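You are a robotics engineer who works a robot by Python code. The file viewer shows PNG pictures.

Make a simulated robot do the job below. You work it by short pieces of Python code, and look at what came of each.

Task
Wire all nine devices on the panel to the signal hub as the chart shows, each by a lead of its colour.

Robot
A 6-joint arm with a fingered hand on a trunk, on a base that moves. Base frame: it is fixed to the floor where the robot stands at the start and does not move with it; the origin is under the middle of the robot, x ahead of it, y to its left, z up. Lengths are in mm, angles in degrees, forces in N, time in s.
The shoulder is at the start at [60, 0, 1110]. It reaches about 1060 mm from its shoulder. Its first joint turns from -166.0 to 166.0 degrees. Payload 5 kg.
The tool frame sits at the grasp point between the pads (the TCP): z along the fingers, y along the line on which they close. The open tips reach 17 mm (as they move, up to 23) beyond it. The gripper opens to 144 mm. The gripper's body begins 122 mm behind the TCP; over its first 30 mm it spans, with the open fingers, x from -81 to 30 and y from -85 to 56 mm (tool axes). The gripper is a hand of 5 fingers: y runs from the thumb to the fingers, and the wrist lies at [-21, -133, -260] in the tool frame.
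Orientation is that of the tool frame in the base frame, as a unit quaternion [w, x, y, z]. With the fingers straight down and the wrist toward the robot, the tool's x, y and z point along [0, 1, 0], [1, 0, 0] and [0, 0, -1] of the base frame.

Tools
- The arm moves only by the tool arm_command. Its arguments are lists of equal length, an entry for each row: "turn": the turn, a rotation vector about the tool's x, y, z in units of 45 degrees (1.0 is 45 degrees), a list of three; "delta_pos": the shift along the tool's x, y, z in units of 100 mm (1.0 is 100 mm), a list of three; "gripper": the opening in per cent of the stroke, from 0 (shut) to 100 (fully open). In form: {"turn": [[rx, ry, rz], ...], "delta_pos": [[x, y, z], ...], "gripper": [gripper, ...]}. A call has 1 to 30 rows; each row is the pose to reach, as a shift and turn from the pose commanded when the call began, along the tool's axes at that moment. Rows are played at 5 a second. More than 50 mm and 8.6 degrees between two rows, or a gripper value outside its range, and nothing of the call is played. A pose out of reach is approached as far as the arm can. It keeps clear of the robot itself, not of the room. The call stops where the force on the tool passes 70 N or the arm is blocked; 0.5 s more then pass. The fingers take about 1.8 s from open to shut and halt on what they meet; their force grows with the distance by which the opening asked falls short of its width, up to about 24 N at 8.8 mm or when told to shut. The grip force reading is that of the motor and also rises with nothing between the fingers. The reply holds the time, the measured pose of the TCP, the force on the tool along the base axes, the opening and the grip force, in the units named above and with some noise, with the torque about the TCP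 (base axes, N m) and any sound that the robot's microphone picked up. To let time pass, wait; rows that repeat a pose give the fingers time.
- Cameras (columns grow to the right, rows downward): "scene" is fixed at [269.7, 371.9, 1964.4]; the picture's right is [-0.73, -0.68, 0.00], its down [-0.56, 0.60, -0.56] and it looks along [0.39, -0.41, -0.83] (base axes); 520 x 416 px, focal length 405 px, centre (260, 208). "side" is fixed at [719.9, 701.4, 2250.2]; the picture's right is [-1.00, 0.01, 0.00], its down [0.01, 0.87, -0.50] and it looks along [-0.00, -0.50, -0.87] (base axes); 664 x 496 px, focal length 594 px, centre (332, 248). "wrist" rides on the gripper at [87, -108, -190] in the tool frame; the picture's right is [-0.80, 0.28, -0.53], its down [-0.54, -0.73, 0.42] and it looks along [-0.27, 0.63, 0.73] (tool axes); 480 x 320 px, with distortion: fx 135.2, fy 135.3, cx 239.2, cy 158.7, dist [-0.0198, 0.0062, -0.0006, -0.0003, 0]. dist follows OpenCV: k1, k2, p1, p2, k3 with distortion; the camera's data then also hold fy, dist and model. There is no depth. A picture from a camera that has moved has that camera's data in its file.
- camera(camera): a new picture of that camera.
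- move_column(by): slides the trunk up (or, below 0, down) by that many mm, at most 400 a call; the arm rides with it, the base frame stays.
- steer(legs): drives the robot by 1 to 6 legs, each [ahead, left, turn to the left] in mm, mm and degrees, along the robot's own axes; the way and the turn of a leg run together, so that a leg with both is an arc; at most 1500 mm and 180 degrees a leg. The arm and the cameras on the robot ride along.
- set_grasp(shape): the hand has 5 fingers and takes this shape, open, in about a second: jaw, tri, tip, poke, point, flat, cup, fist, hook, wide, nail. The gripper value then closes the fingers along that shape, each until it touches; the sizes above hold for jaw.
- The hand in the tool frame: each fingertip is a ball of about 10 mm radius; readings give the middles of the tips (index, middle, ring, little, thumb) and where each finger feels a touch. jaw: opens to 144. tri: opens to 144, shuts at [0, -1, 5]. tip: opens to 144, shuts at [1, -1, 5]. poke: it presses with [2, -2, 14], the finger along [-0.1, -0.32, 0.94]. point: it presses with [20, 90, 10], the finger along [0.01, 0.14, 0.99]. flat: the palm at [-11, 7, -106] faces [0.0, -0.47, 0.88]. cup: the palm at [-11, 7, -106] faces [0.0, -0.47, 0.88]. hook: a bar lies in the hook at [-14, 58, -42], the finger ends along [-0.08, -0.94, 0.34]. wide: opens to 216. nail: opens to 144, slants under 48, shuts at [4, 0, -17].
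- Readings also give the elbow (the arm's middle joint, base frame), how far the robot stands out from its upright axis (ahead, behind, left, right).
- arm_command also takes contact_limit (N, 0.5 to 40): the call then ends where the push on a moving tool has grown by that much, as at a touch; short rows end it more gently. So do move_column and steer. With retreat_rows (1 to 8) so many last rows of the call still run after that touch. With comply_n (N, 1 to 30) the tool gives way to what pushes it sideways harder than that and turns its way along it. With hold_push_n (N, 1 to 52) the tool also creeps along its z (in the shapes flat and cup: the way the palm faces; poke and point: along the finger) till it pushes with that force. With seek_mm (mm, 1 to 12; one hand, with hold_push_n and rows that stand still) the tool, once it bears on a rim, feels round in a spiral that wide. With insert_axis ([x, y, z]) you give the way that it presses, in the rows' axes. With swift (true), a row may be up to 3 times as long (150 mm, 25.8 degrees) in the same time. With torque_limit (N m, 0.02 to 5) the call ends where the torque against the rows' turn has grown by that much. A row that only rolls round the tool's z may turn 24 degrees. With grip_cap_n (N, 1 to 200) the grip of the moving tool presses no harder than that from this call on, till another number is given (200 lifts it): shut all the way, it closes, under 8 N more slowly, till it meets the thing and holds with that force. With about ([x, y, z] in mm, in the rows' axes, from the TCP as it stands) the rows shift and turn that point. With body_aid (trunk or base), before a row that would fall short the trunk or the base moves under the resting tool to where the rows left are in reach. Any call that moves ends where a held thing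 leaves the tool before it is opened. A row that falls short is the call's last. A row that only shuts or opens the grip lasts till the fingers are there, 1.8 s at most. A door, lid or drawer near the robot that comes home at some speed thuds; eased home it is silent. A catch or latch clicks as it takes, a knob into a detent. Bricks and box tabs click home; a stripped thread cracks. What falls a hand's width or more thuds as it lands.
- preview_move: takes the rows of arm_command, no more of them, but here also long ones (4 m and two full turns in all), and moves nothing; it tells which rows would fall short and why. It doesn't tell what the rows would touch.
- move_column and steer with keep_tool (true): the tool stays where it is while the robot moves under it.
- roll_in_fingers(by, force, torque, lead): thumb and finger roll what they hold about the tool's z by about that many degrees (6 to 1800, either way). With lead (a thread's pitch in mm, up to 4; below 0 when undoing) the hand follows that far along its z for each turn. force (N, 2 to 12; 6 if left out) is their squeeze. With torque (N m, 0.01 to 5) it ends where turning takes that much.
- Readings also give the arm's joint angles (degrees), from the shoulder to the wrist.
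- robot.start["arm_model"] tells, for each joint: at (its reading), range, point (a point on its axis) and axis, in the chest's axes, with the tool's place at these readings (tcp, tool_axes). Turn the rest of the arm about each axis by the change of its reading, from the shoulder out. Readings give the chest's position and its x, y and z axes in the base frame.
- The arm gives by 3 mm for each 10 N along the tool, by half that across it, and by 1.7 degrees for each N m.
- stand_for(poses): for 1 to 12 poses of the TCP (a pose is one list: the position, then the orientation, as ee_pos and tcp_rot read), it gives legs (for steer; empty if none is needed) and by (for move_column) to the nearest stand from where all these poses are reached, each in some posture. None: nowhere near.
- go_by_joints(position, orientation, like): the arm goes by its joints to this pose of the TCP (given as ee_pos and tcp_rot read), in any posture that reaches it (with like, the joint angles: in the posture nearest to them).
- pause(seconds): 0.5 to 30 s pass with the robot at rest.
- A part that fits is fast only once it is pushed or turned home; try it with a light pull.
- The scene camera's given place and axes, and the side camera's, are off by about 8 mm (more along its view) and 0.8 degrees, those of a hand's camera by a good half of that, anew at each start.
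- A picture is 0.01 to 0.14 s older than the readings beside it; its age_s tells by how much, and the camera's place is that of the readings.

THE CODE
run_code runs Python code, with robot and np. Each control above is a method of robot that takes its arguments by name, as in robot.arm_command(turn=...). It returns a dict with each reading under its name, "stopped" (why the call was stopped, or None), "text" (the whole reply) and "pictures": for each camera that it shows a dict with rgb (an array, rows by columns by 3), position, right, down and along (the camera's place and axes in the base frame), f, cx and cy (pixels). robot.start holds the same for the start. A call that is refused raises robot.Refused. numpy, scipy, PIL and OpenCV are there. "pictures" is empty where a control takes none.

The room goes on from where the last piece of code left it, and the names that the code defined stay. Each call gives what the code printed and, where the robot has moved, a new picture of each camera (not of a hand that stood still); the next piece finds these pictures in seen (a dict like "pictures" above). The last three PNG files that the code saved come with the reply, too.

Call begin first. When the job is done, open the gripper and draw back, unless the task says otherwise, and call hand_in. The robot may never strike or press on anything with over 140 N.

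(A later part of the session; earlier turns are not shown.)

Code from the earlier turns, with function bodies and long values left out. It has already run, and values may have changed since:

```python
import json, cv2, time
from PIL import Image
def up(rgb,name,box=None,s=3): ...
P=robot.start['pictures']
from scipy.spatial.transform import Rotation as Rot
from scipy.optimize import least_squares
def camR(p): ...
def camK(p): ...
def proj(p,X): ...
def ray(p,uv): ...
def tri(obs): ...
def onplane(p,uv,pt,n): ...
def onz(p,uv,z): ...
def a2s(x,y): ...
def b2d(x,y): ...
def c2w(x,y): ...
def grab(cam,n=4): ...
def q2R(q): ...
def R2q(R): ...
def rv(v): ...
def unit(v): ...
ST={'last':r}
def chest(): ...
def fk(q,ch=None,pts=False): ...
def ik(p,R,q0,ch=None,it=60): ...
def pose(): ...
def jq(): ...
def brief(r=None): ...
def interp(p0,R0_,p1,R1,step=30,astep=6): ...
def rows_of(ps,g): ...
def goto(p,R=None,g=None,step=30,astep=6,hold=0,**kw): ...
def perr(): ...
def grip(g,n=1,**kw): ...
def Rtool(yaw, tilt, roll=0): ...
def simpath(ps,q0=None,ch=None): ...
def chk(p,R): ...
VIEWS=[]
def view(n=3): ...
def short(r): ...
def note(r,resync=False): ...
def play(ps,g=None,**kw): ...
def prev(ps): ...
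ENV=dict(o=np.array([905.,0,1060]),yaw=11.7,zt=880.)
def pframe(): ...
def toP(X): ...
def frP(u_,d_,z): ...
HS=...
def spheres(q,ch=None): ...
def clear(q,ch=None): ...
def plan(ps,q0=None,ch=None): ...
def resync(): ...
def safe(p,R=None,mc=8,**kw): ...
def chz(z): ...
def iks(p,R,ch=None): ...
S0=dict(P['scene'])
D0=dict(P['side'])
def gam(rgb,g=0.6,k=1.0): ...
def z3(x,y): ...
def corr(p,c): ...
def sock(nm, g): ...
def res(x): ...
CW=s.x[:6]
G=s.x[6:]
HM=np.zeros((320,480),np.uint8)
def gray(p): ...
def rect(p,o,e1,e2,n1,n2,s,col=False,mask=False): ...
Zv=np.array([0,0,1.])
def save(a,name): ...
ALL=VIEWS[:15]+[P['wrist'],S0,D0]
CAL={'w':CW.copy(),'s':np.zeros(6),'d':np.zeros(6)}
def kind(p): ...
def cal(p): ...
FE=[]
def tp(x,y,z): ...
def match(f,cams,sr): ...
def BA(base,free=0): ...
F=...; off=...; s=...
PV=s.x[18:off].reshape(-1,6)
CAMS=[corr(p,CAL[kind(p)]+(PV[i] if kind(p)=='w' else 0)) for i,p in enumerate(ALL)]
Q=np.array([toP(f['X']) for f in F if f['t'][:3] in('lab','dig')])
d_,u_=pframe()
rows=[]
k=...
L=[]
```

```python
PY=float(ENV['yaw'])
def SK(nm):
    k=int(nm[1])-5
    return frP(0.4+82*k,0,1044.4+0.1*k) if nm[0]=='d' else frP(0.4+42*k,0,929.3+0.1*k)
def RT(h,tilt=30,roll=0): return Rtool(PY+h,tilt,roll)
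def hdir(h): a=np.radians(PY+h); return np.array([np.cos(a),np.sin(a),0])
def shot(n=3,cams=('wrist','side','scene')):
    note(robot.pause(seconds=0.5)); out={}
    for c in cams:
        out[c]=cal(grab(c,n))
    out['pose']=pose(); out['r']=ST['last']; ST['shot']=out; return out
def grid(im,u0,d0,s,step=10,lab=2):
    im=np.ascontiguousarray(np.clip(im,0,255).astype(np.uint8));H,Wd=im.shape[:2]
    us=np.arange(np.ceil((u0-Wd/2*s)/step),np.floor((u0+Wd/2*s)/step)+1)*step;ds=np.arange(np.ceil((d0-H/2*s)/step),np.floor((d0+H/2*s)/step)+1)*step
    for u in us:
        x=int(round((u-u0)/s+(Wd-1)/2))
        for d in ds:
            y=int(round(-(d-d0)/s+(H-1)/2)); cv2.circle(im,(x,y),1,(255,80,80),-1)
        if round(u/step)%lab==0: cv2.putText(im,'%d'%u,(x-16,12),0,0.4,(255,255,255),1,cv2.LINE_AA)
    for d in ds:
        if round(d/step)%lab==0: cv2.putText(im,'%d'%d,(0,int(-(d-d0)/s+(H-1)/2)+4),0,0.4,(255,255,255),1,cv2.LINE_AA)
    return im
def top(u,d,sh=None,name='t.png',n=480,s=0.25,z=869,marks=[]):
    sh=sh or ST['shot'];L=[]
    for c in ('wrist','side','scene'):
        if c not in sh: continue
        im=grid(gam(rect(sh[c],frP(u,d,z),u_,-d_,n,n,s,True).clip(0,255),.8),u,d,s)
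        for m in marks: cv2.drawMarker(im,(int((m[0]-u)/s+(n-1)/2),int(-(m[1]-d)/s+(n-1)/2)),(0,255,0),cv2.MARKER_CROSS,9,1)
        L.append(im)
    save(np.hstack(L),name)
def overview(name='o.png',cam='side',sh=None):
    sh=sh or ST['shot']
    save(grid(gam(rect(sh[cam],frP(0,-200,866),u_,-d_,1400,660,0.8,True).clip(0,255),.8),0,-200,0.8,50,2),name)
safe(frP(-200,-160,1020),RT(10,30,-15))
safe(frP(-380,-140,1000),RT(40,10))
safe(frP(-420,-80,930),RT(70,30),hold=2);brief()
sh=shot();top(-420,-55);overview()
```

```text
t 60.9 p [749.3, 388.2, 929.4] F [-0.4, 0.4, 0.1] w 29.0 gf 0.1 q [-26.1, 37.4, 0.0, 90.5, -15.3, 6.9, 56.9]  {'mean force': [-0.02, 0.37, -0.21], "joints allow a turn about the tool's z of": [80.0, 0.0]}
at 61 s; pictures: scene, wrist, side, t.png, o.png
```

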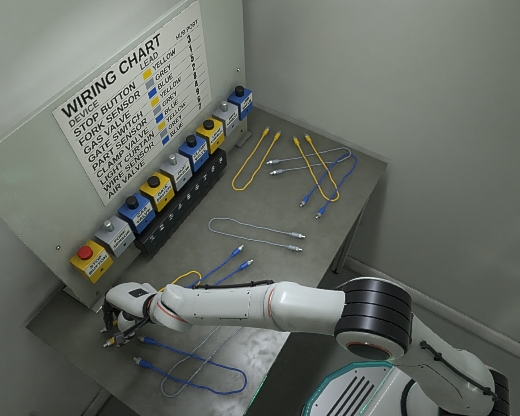

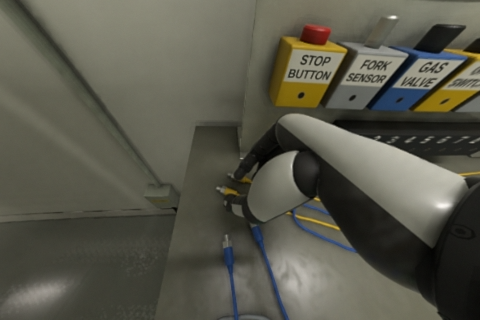

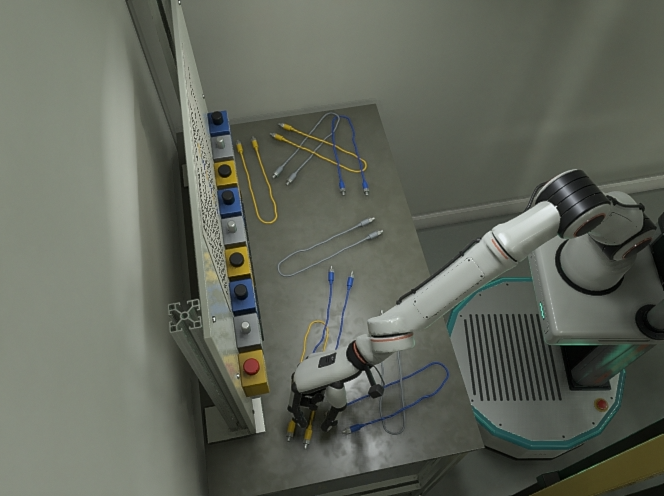

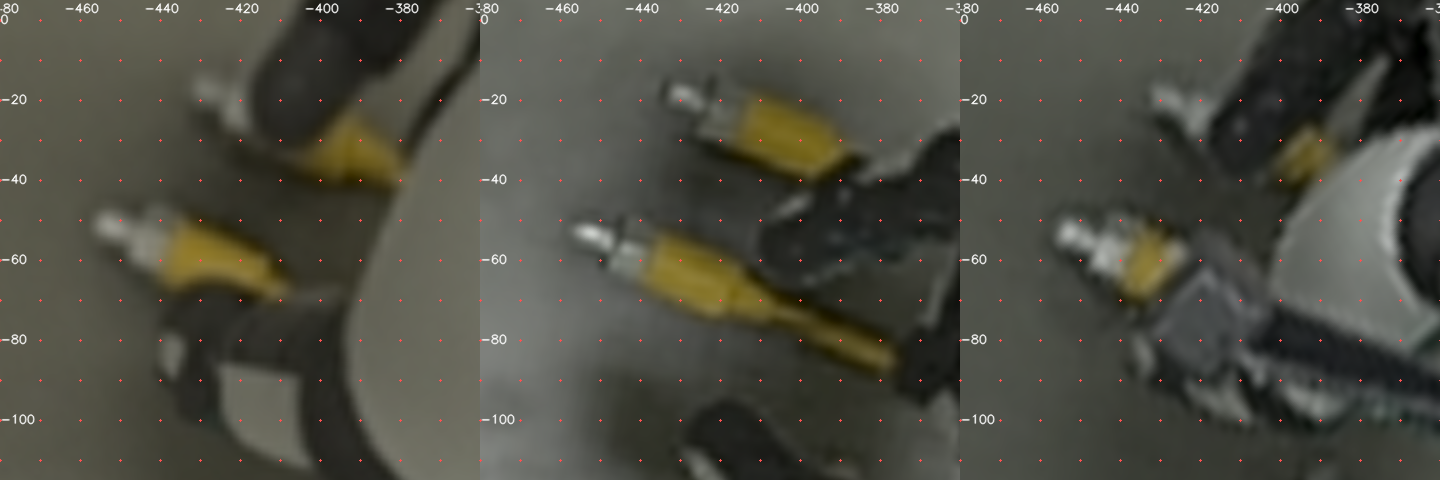

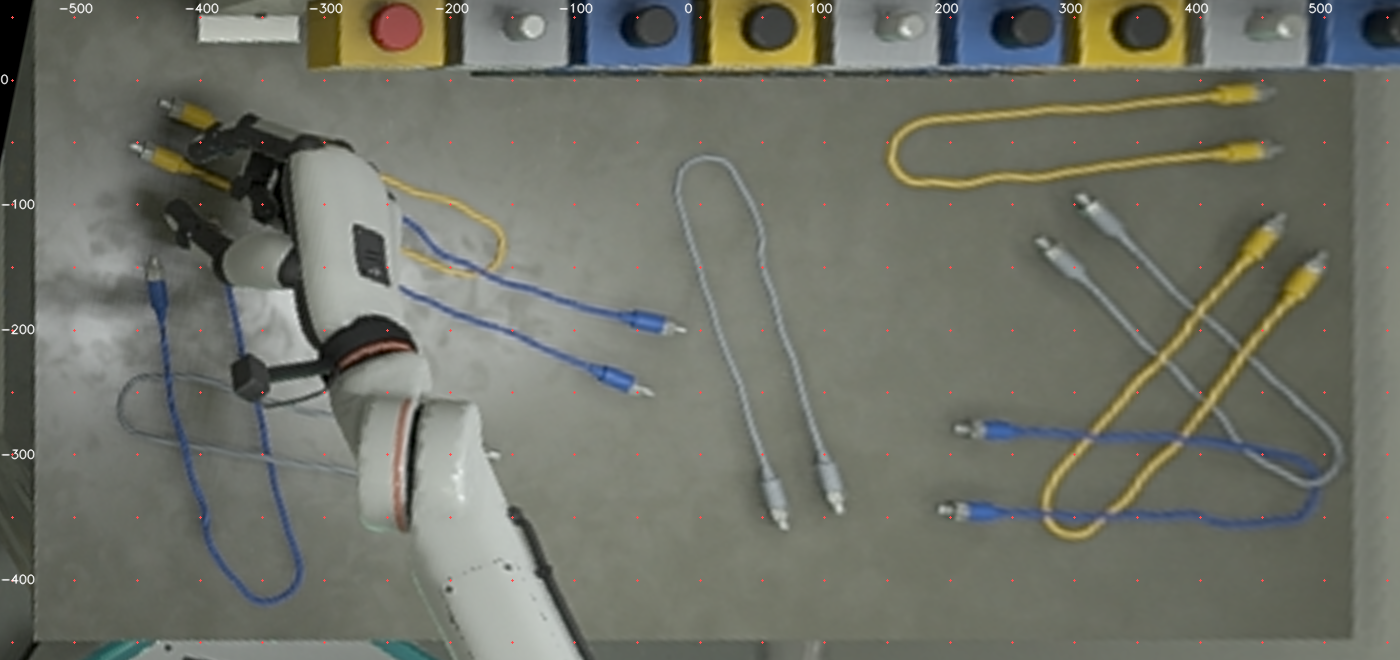

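```python
PC=np.array([0.3,-0.7,5.1])
def correct(p,R,tol=0.6,n=2):
    # bring the measured pose to p,R (free air)
    for i in range(n):
        resync(); pm,Rm=pose()
        if np.linalg.norm(pm-p)<tol and np.degrees(Rot.from_matrix(Rm.T@R).magnitude())<0.3: break
        goto(p,R,hold=1)
    resync(); return pose()[0]-p
def grasp_pose(tip,h,tilt=30,s=33,z=872):
    R=RT(h,tilt);c=frP(tip[0],tip[1],z)-hdir(h)*s; return c-R@PC,R
r=note(robot.move_column(by=-90,keep_tool=True),True);brief();print(r['chest position'])
p,R=grasp_pose((-456.5,-51.5),68.4)
grip(18)
safe(p+[0,0,25],R,hold=1);print(correct(p+[0,0,25],R))
r=goto(p+[0,0,-8],R,step=2,contact_limit=3);print(r['text']);print(toP(pose()[0]+pose()[1]@PC),toP(p+R@PC))
sh=shot();top(-430,-60);up(gam(sh['wrist']['rgb']),'a.png',(180,140,300,240),8)
```

```text
t 63.2 p [750.0, 388.2, 930.4] F [-0.6, 0.0, 0.7] w 29.0 gf 0.0 q [-26.1, 30.6, 0.0, 87.6, -9.9, 17.9, 45.8]  
[1.1, 0.2, 1020.9]
[-1.1  1.1  0. ]
clock: 71.1
ee_pos: [765.9, 393.3, 877.3]
tcp_rot: [-0.166, 0.744, 0.616, 0.199]
contact_force: [0.0, -0.1, 2.3]
torque: [0.04, -0.01, 0.03]
gripper_width: 26.3
gripper_force: 0.0
shape: tip
fingertips: [[1.3, 23.1, 6.3], [-13.2, -5.1, -66.7], [-36.0, -10.5, -79.1], [-51.4, -12.6, -88.2], [-0.1, -24.5, 3.6]]
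touch: [-, -, -, -, [-8.1, -26.6, 16.1]]
joint angles: [-26.5, 36.7, 0.0, 85.8, -16.5, 13.4, 56.0]
elbow: [277.6, 108.4, 1281.3]
joints allow a turn about the tool's z of: [70.0, 0.0]
trunk travel left (down, up): [-431.0, 159.0]
robot x, y, heading: [1.2, -0.5, 0.0]
stands out: [823.0, 319.0, 418.0, 319.0]
chest position: [1.2, 0.2, 1020.9]
chest axes: [[1.0, 0.0, -0.0013], [0.0, 1.0, -0.0013], [0.0013, 0.0013, 1.0]]
stopped in row 14: the force on the tool changed by as much as was asked; the commanded pose now lies on the row's line, as far along as the tool got
[-423.8  -62.9  873. ] [-425.8  -63.6  872. ]
at 72 s; pictures: scene, wrist, side, t.png, a.png
```

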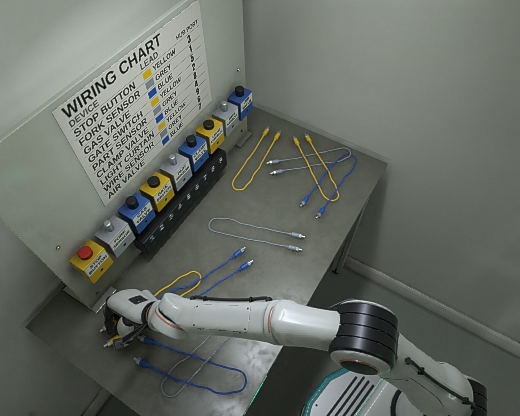

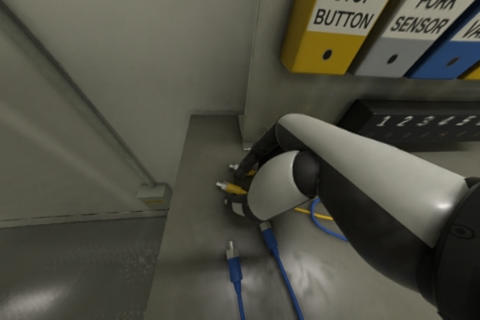

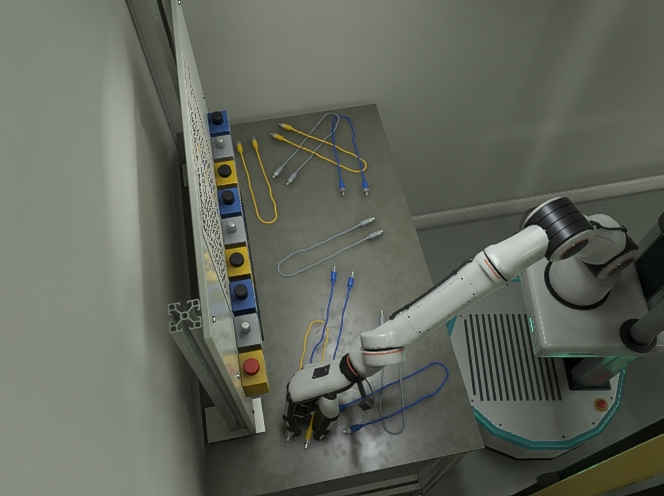

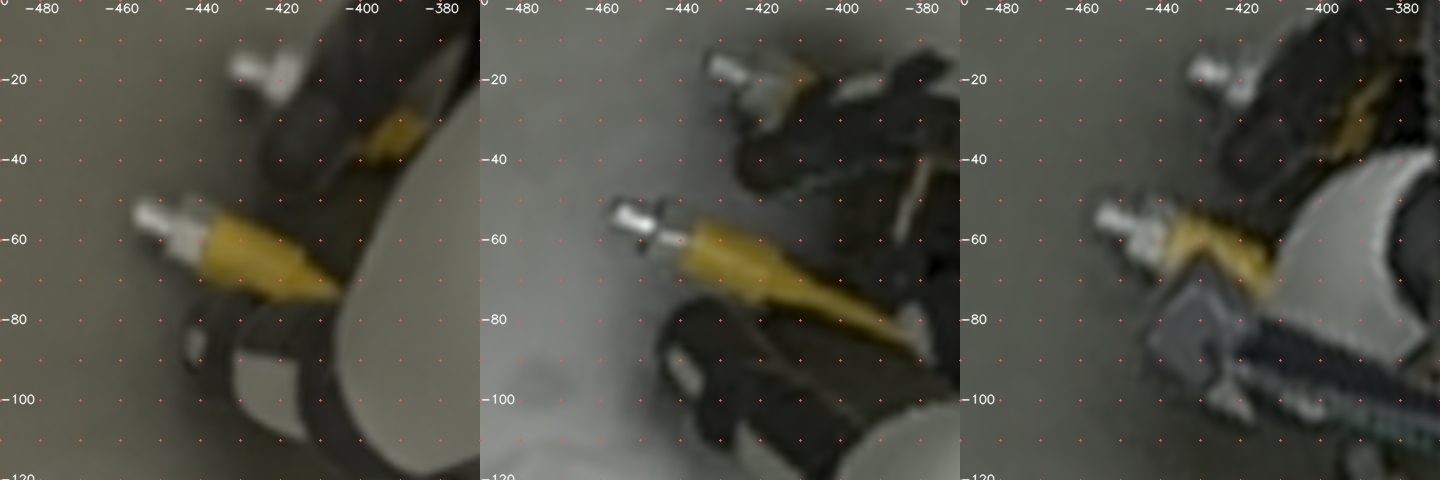

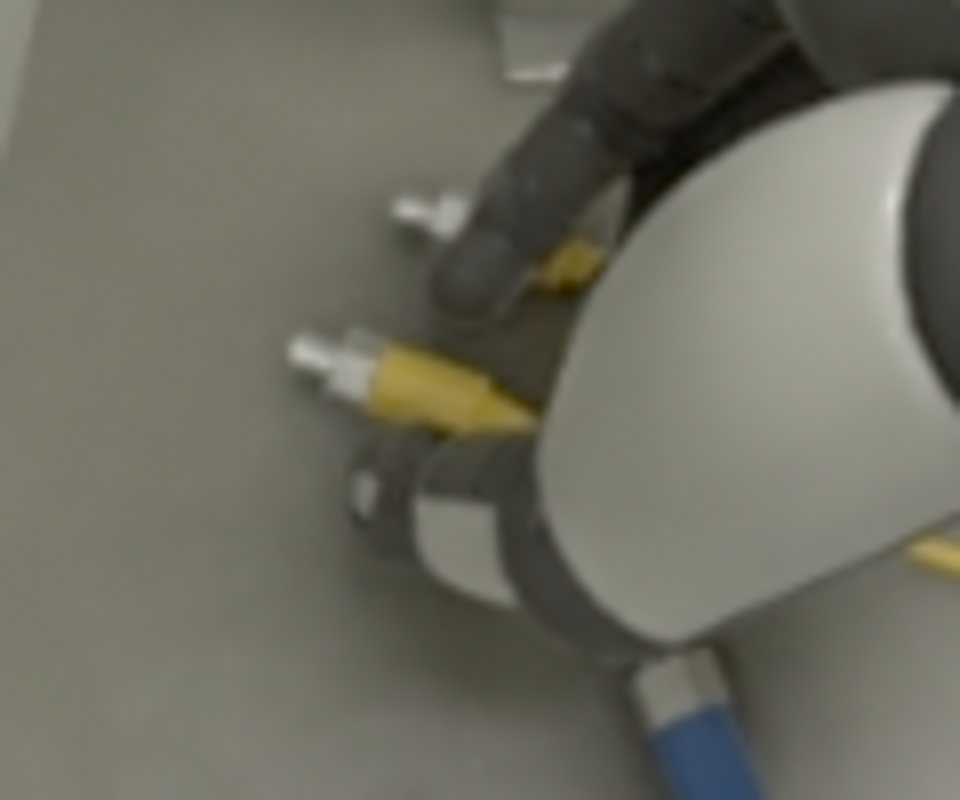

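```python
r=grip(0,2);print(r['text'])
sh=shot();up(gam(sh['wrist']['rgb']),'a.png',(180,140,300,240),8)
p0=ST['cmd'][0]
r=goto(p0+[0,0,25],step=6,hold=2);brief();print(r['fingertips'],r.get('touch'))
sh=shot();up(gam(sh['wrist']['rgb']),'b.png',(180,140,300,240),8);top(-430,-60,z=894)
```

```text
clock: 74.6
ee_pos: [765.5, 394.6, 883.2]
tcp_rot: [-0.166, 0.744, 0.616, 0.201]
contact_force: [0.4, 0.2, 8.2]
mean force: [-0.17, -0.07, 3.86]
torque: [0.02, 0.07, 0.04]
gripper_width: 7.3
gripper_force: 19.6
shape: tip
fingertips: [[2.7, 4.3, 3.1], [-12.1, -5.6, -74.8], [-34.6, -11.1, -84.5], [-49.9, -9.8, -93.7], [2.3, -8.7, 1.2]]
joint angles: [-26.5, 36.4, 0.0, 85.8, -16.4, 13.4, 55.9]
elbow: [276.0, 108.8, 1282.5]
joints allow a turn about the tool's z of: [70.0, 0.0]
trunk travel left (down, up): [-431.0, 159.0]
robot x, y, heading: [1.2, -0.5, 0.0]
stands out: [814.0, 319.0, 415.0, 319.0]
chest position: [0.8, 0.0, 1021.0]
chest axes: [[1.0, 0.0, -0.0009], [0.0, 1.0, -0.0011], [0.0009, 0.0011, 1.0]]
t 77.0 p [766.3, 395.7, 889.2] F [0.2, 0.1, 0.7] w 0.0 gf 21.0 q [-26.6, 35.9, 0.0, 85.5, -16.1, 14.6, 55.0] STOP:stopped in row 4: the held thing left the tool; the commanded pose is now the measured one {"joints allow a turn about the tool's z of": [70.0, 0.0], 'stopped in row 4': 'the held thing left the tool; the commanded pose is now the measured one'}
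[[2.2, 8.1, 6.0], [-11.9, -5.7, -67.2], [-34.9, -9.5, -79.1], [-50.9, -11.8, -87.7], [0.9, -9.5, 3.8]] None
at 77 s; pictures: scene, wrist, side, a.png, b.png, t.png
```

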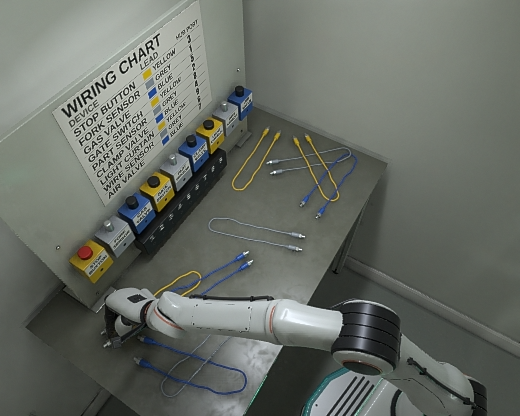

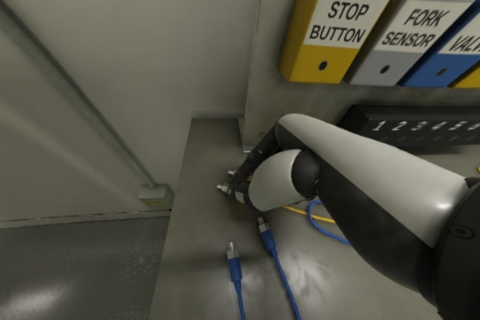

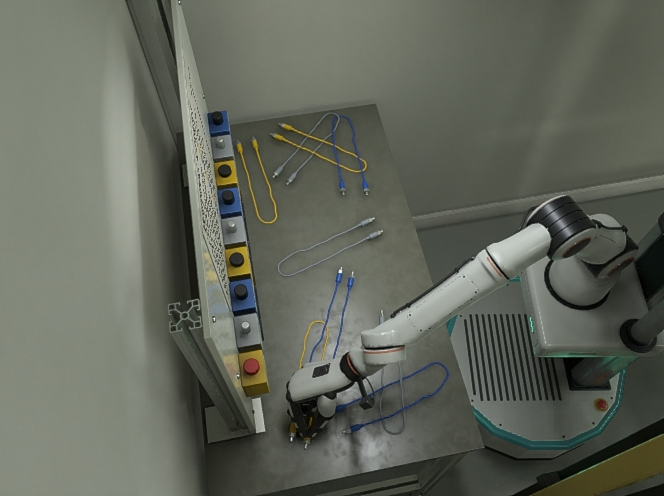

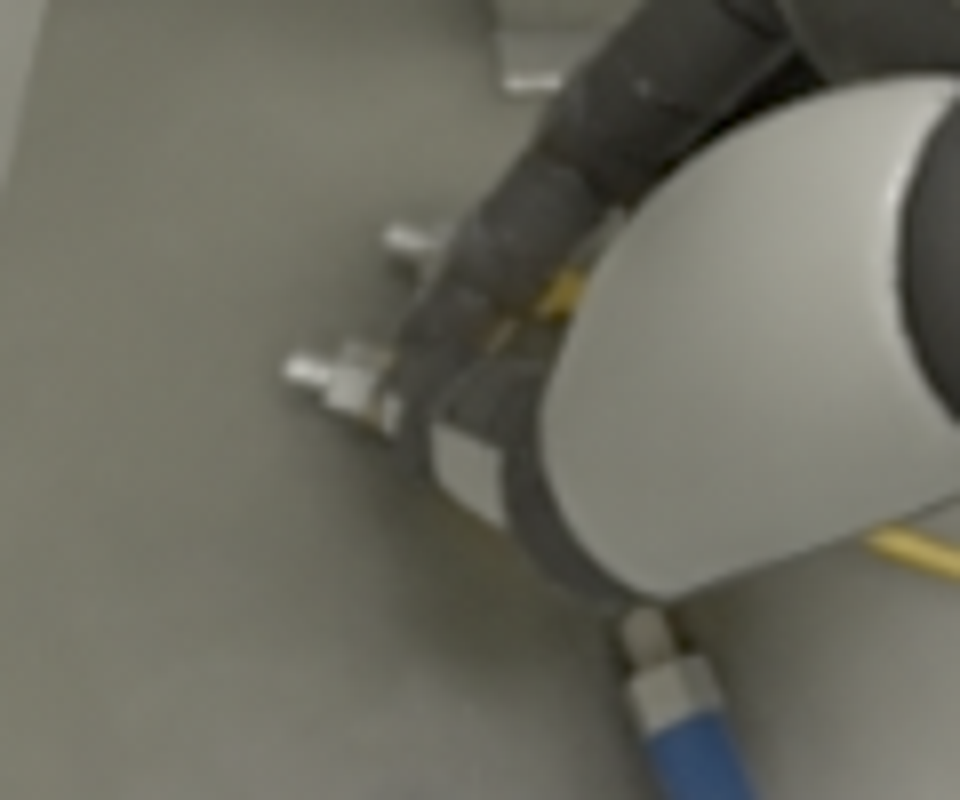

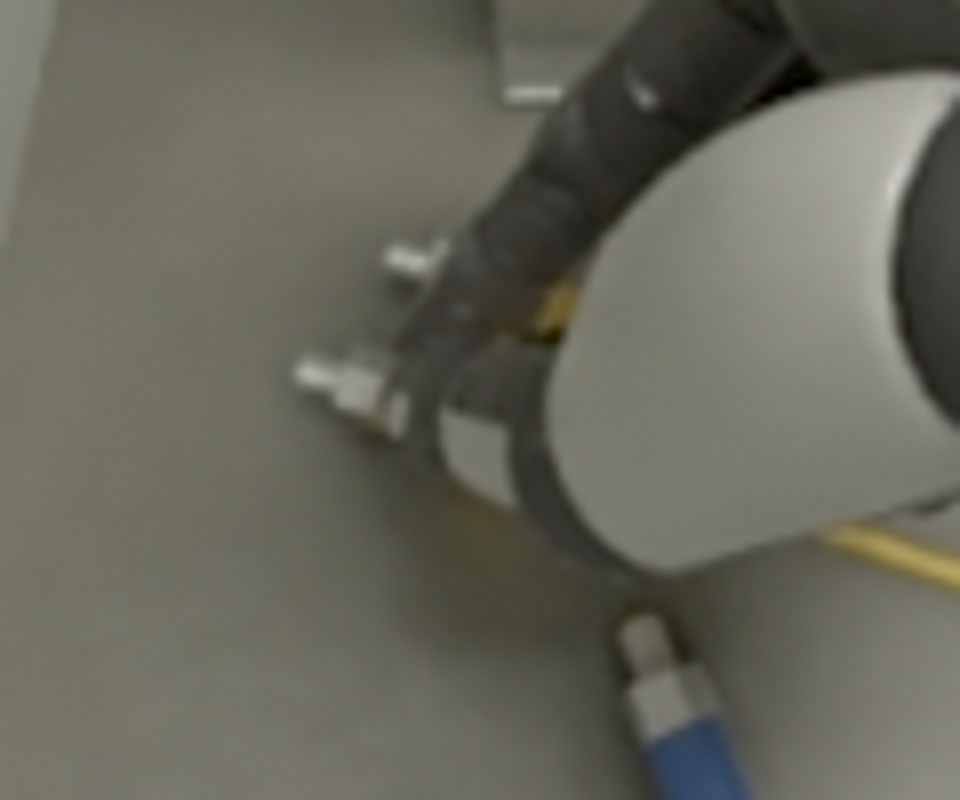

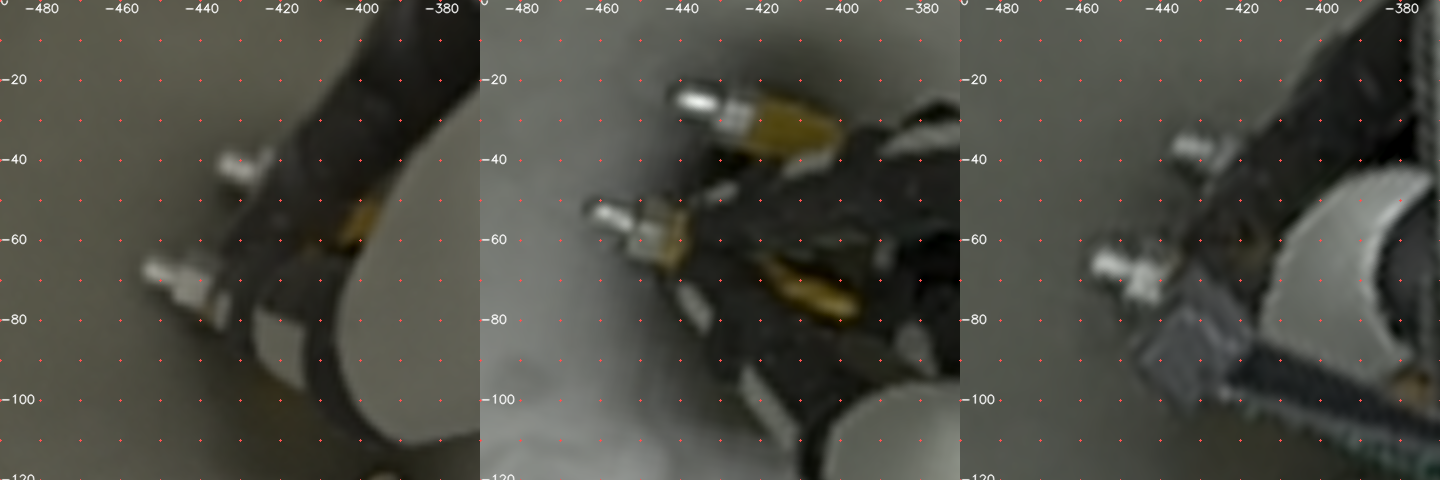

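```python
grip(18)
safe(frP(-420,-110,960),RT(68.4,20),hold=1)
r=note(robot.set_grasp(shape='nail'));print(r['gripper_width'],r['fingertips'])
for g in [40,33,28,22,17,12,8,0]:
    r=grip(g,2); print(g,r['gripper_width'],r['gripper_force'],r['fingertips'][0],r['fingertips'][4],r['fingertips'][1])
    if g in (22,8): 
        sh=shot(2);up(gam(sh['side']['rgb']),'g%d.png'%g,(270,380,370,480),8)
sh=shot();overview(cam='scene')
```

```text
137.9 [[0.3, 79.8, 3.6], [-12.1, -4.9, -65.6], [-34.7, -10.3, -78.6], [-51.8, -11.9, -88.3], [0.6, -80.0, 3.8]]
40 57.8 0.0 [-0.8, 39.1, -7.1] [-0.6, -40.5, -8.5] [-11.7, -4.6, -67.6]
33 44.3 0.1 [1.5, 33.9, -16.4] [1.9, -35.3, -17.9] [-11.7, -4.6, -67.6]
28 39.0 0.0 [2.4, 31.2, -15.8] [2.0, -30.5, -17.6] [-12.9, -4.6, -67.2]
22 30.2 0.0 [3.0, 25.2, -15.8] [2.5, -26.6, -17.8] [-11.9, -5.0, -67.4]
17 23.5 0.1 [3.9, 22.4, -15.8] [3.0, -22.9, -17.8] [-12.1, -5.8, -66.9]
12 17.3 0.1 [3.4, 19.4, -16.0] [3.2, -20.5, -18.1] [-11.9, -5.3, -67.0]
8 10.8 0.1 [3.8, 16.3, -14.4] [3.3, -17.0, -18.3] [-12.2, -5.7, -67.3]
0 0.1 24.5 [4.9, 6.1, -15.7] [3.0, -9.1, -18.5] [-11.6, -4.6, -70.3]
at 93 s; pictures: scene, wrist, side, g22.png, g8.png, o.png
```

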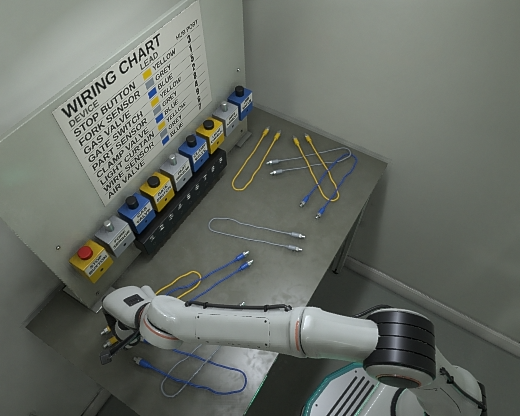

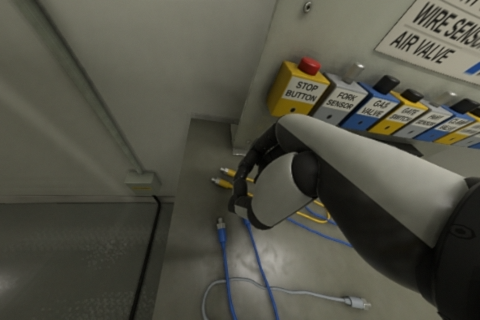

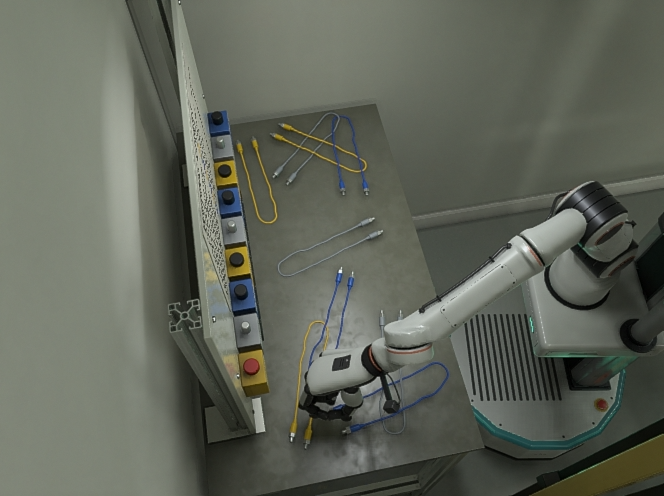

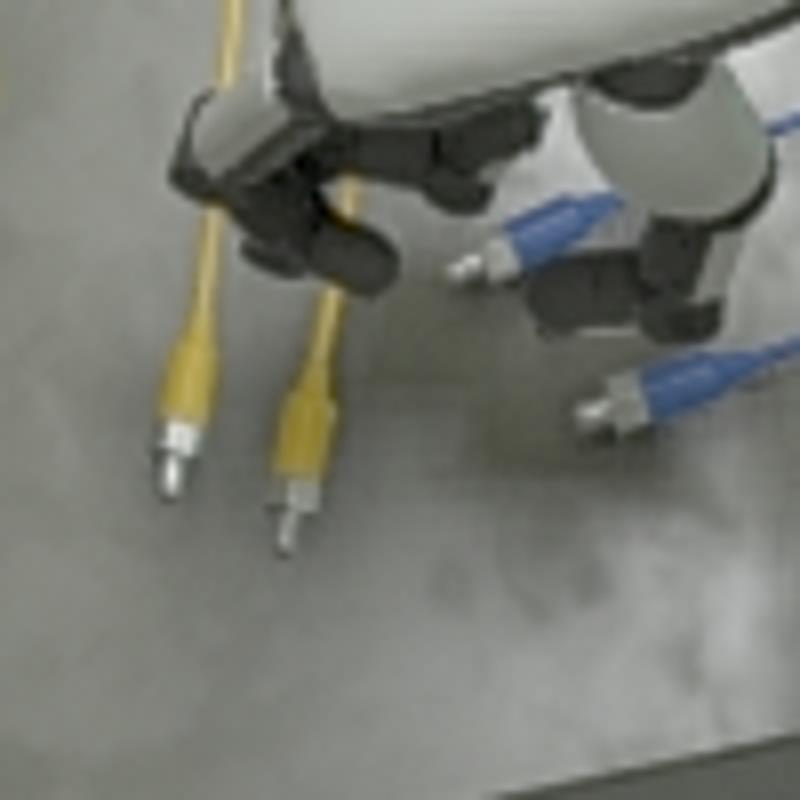

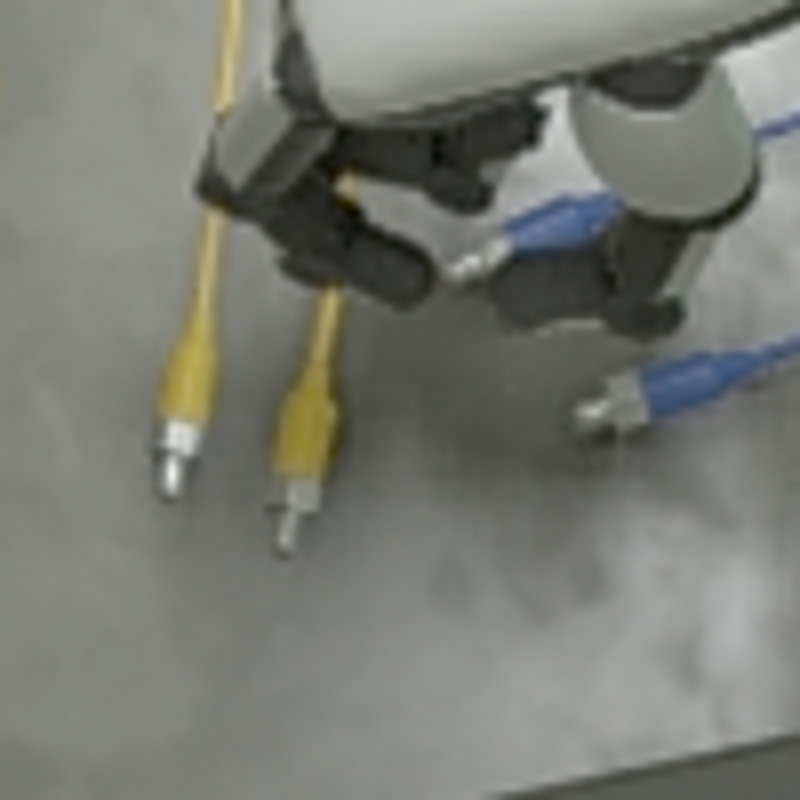

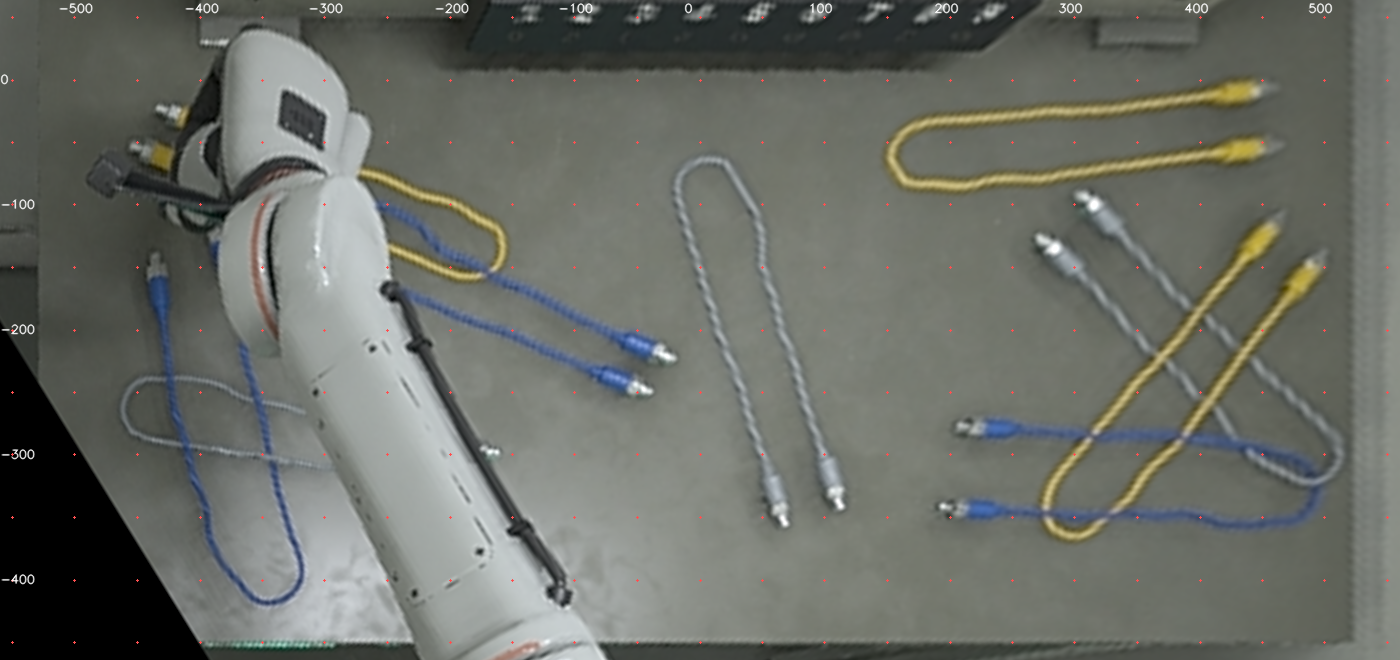

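```python
PC=np.array([3.4,-0.3,-17.])
HS[0]=(5,40,-28,11);HS[1]=(6,58,-50,12);HS[3]=(4,-42,-28,12)
grip(18)
p,R=grasp_pose((-456.5,-51.5),68.4,25)
safe(p+[0,0,25],R,hold=1);print(correct(p+[0,0,25],R));brief()
sh=shot();top(-430,-60)
```

```text
[-0.5 -0.7 -2.2]
t 99.0 p [765.2, 401.3, 878.0] F [-0.1, 0.6, 0.5] w 25.5 gf 0.0 q [-28.4, 37.9, 0.0, 81.9, -27.1, 20.9, 60.7]  {'mean force': [0.25, 0.12, 0.43]}
at 100 s; pictures: scene, wrist, side, t.png
```

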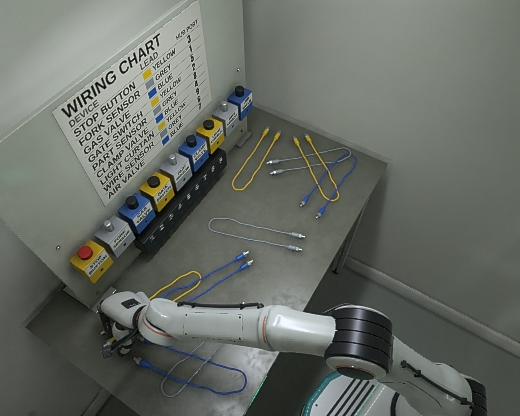

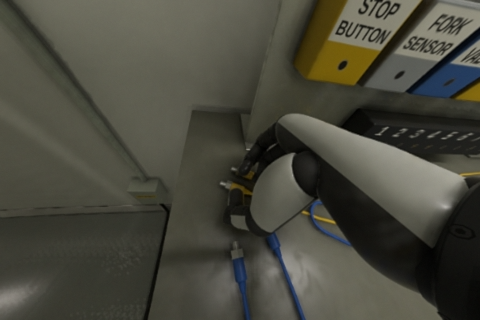

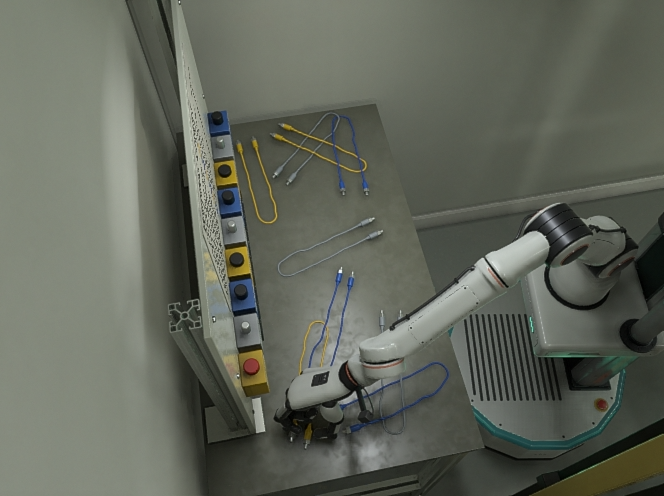

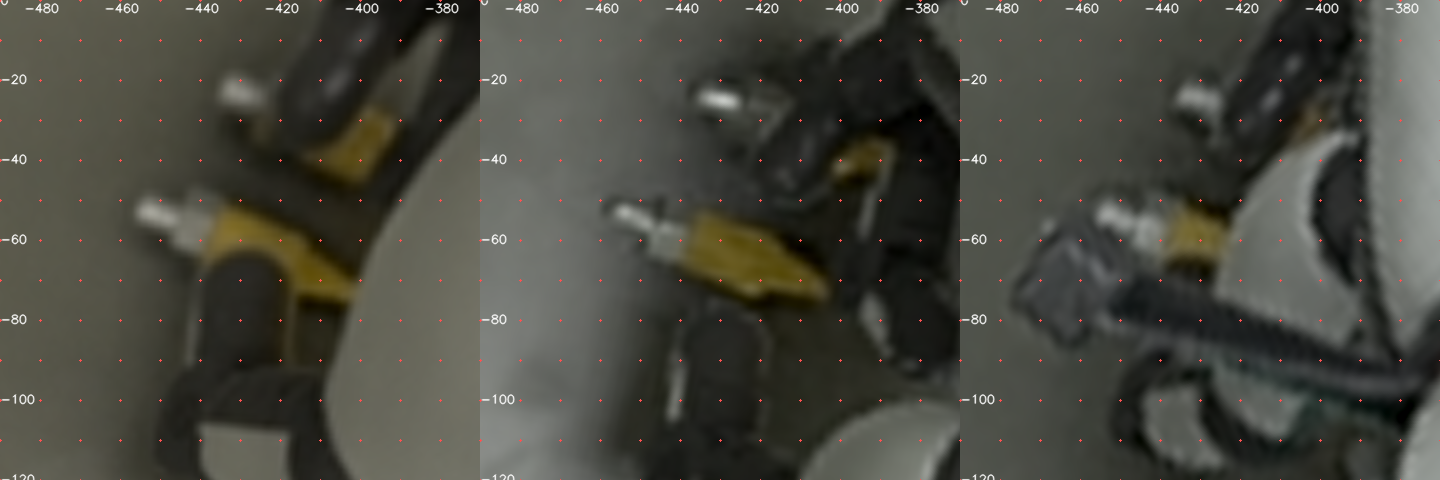

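```python
def camtcp():
    w=robot.camera(camera='wrist')['pictures']['wrist']; pm,Rm=pose(); return w['position']-Rm@np.array([87.7,-108.3,-189.3])
resync();b=pose()[0].copy();Rb=pose()[1]
for dv in [(0,0,0),(0,0,0),(0,0,1),(0,0,2),(0,0,3),(0,0,6),(0,0,10),(0,0,9),(0,0,8),(1,0,8),(2,0,8),(2,1,8),(2,2,8),(0,0,8),(0,0,8)]:
    r=goto(b+dv,Rb,hold=1);a=pose()[0]-b-dv;note(robot.pause(seconds=0.5));print(dv,a,pose()[0]-b-dv,camtcp()-b-dv,np.round(perr()[1],2).tolist(),ST['last']['chest position'])
```

```text
(0, 0, 0) [-0.1  0.   0. ] [0. 0. 0.] [-0.3 -0.4  1.1] [0.0, 0.0, 0.0] [1.3, 0.3, 1020.9]
(0, 0, 0) [0. 0. 0.] [-0.1  0.   0. ] [-0.3 -0.4  1.1] [0.0, 0.0, 0.0] [1.3, 0.3, 1020.9]
(0, 0, 1) [-0.6 -0.3 -0.2] [-0.5 -0.3 -0.1] [-1.1  0.2  0.4] [0.0, 0.0, 0.0] [1.3, 0.3, 1020.9]
(0, 0, 2) [-0.3 -0.4  0.3] [-0.4 -0.4  0.2] [ 0.2 -0.4  0.9] [0.0, 0.0, 0.0] [1.3, 0.3, 1020.9]
(0, 0, 3) [-0.4  0.9  0. ] [-0.3  0.9  0. ] [-1.2 -0.4 -0.3] [0.0, 0.0, 0.0] [1.3, 0.3, 1020.9]
(0, 0, 6) [ 0.1 -0.5 -0.6] [ 0.1 -0.5 -0.9] [-0.4 -0.4 -0. ] [0.0, 0.04, -0.16] [1.3, 0.3, 1020.9]
(0, 0, 10) [-1.4  0.2  0.4] [-1.9 -0.1  0.7] [-0.1 -1.9 -1.3] [-0.01, -0.16, -0.04] [1.2, 0.3, 1020.9]
(0, 0, 9) [-0.5  0.  -0.8] [-0.5  0.  -0.7] [0.9 0.2 0.2] [0.07, -0.09, -0.02] [1.3, 0.3, 1020.9]
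(0, 0, 8) [-1.  -0.1 -0.7] [-0.6  0.8 -0.6] [-0.4 -0.5 -0.4] [-0.01, -0.16, -0.04] [1.2, 0.3, 1020.9]
(1, 0, 8) [-0.4  1.4 -1.2] [-0.5  1.7 -1.2] [-0.3  0.9  0.1] [0.07, -0.09, -0.02] [1.3, 0.3, 1020.9]
(2, 0, 8) [-0.5 -0.2  0.2] [-0.5 -0.2  0.4] [-0.2  1.4 -0.3] [0.07, -0.09, -0.02] [1.3, 0.3, 1020.9]
(2, 1, 8) [-0.4  0.5 -0.5] [-0.4  0.5 -0.6] [-0.4 -0.2 -0.3] [0.07, -0.09, -0.02] [1.3, 0.3, 1020.9]
(2, 2, 8) [-1.2  1.1  0.6] [-1.1  1.1  0.7] [-0.1  0.9  0.8] [0.07, -0.09, -0.02] [1.3, 0.3, 1020.9]
(0, 0, 8) [-1.   0.2  0.2] [-0.9  0.3 -0.1] [-0.5  2.6 -0. ] [0.07, -0.09, -0.02] [1.3, 0.3, 1020.9]
(0, 0, 8) [-0.9  0.4 -0.1] [-0.9  0.4 -0.1] [-0.5  2.7 -0. ] [0.07, -0.09, -0.02] [1.3, 0.3, 1020.9]
at 116 s; pictures: scene, wrist, side
```

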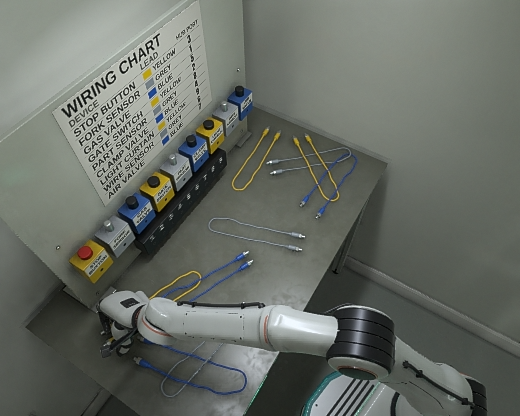

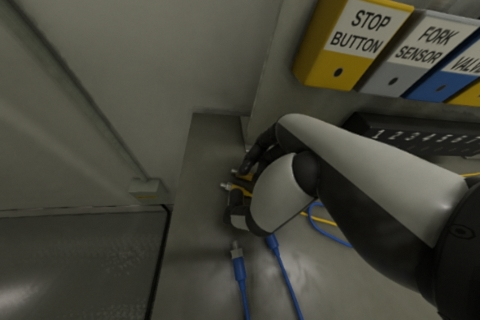

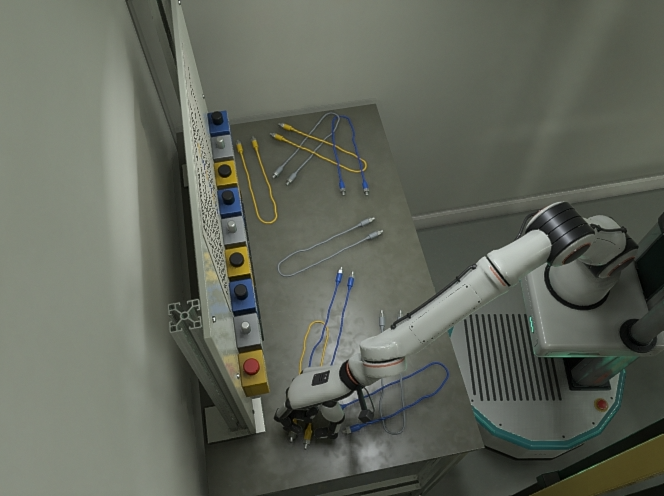

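```python
CT=np.array([87.7,-108.3,-189.3])
def est(n=6,amp=0.8):
    # refine my estimate of the commanded pose from several readings (free air)
    pc,Rc=ST['cmd'];E=[];Wv=[]
    for i in range(n):
        dv=np.array([0,0,amp*(1 if (n-i)%2==0 else 0)])
        goto(pc+dv,Rc,hold=1);pm,Rm=pose();E.append(pm-pc-dv);E.append(camtcp()-pc-dv);Wv.append(Rot.from_matrix(Rm@Rc.T).as_rotvec())
    e=np.mean(E,0);ST['cmd']=(pc+e,rv(np.mean(Wv,0))@Rc);return e
print(est())
p,R=grasp_pose((-456.5,-52),68.4,25)
grip(16)
goto(p+[0,0,18],R,hold=1)
r=goto(p+[0,0,-8],R,step=2,contact_limit=3);print(r['text']);print(toP(pose()[0]+pose()[1]@PC),toP(p+R@PC))
sh=shot();top(-430,-60);up(gam(sh['wrist']['rgb']),'a.png',(180,140,300,240),8)
```

```text
[-0.9  0.6  1. ]
clock: 122.2
ee_pos: [765.3, 402.8, 866.2]
tcp_rot: [-0.139, 0.751, 0.623, 0.168]
contact_force: [-0.7, 0.0, 0.6]
torque: [0.0, -0.06, -0.04]
gripper_width: 22.3
gripper_force: 0.0
shape: nail
fingertips: [[3.0, 22.0, -16.6], [-11.3, -4.8, -67.3], [-34.7, -10.1, -77.2], [-51.1, -11.4, -87.5], [3.1, -21.3, -17.1]]
touch: [[2.9, 32.4, -9.0], -, -, -, -]
joint angles: [-28.5, 38.9, 0.0, 82.1, -28.6, 19.5, 63.0]
elbow: [285.3, 122.9, 1273.7]
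joints allow a turn about the tool's z of: [60.0, 0.0]
trunk travel left (down, up): [-431.0, 159.0]
robot x, y, heading: [1.2, -0.5, 0.0]
stands out: [844.0, 319.0, 433.0, 319.0]
chest position: [1.2, 0.3, 1020.9]
chest axes: [[1.0, 0.0, -0.0013], [0.0, 1.0, -0.0013], [0.0013, 0.0013, 1.0]]
stopped in row 6: the force on the tool changed by as much as was asked; the commanded pose now lies on the row's line, as far along as the tool got
[-426.6  -63.9  883. ] [-425.8  -64.1  872. ]
at 123 s; pictures: scene, wrist, side, t.png, a.png
```

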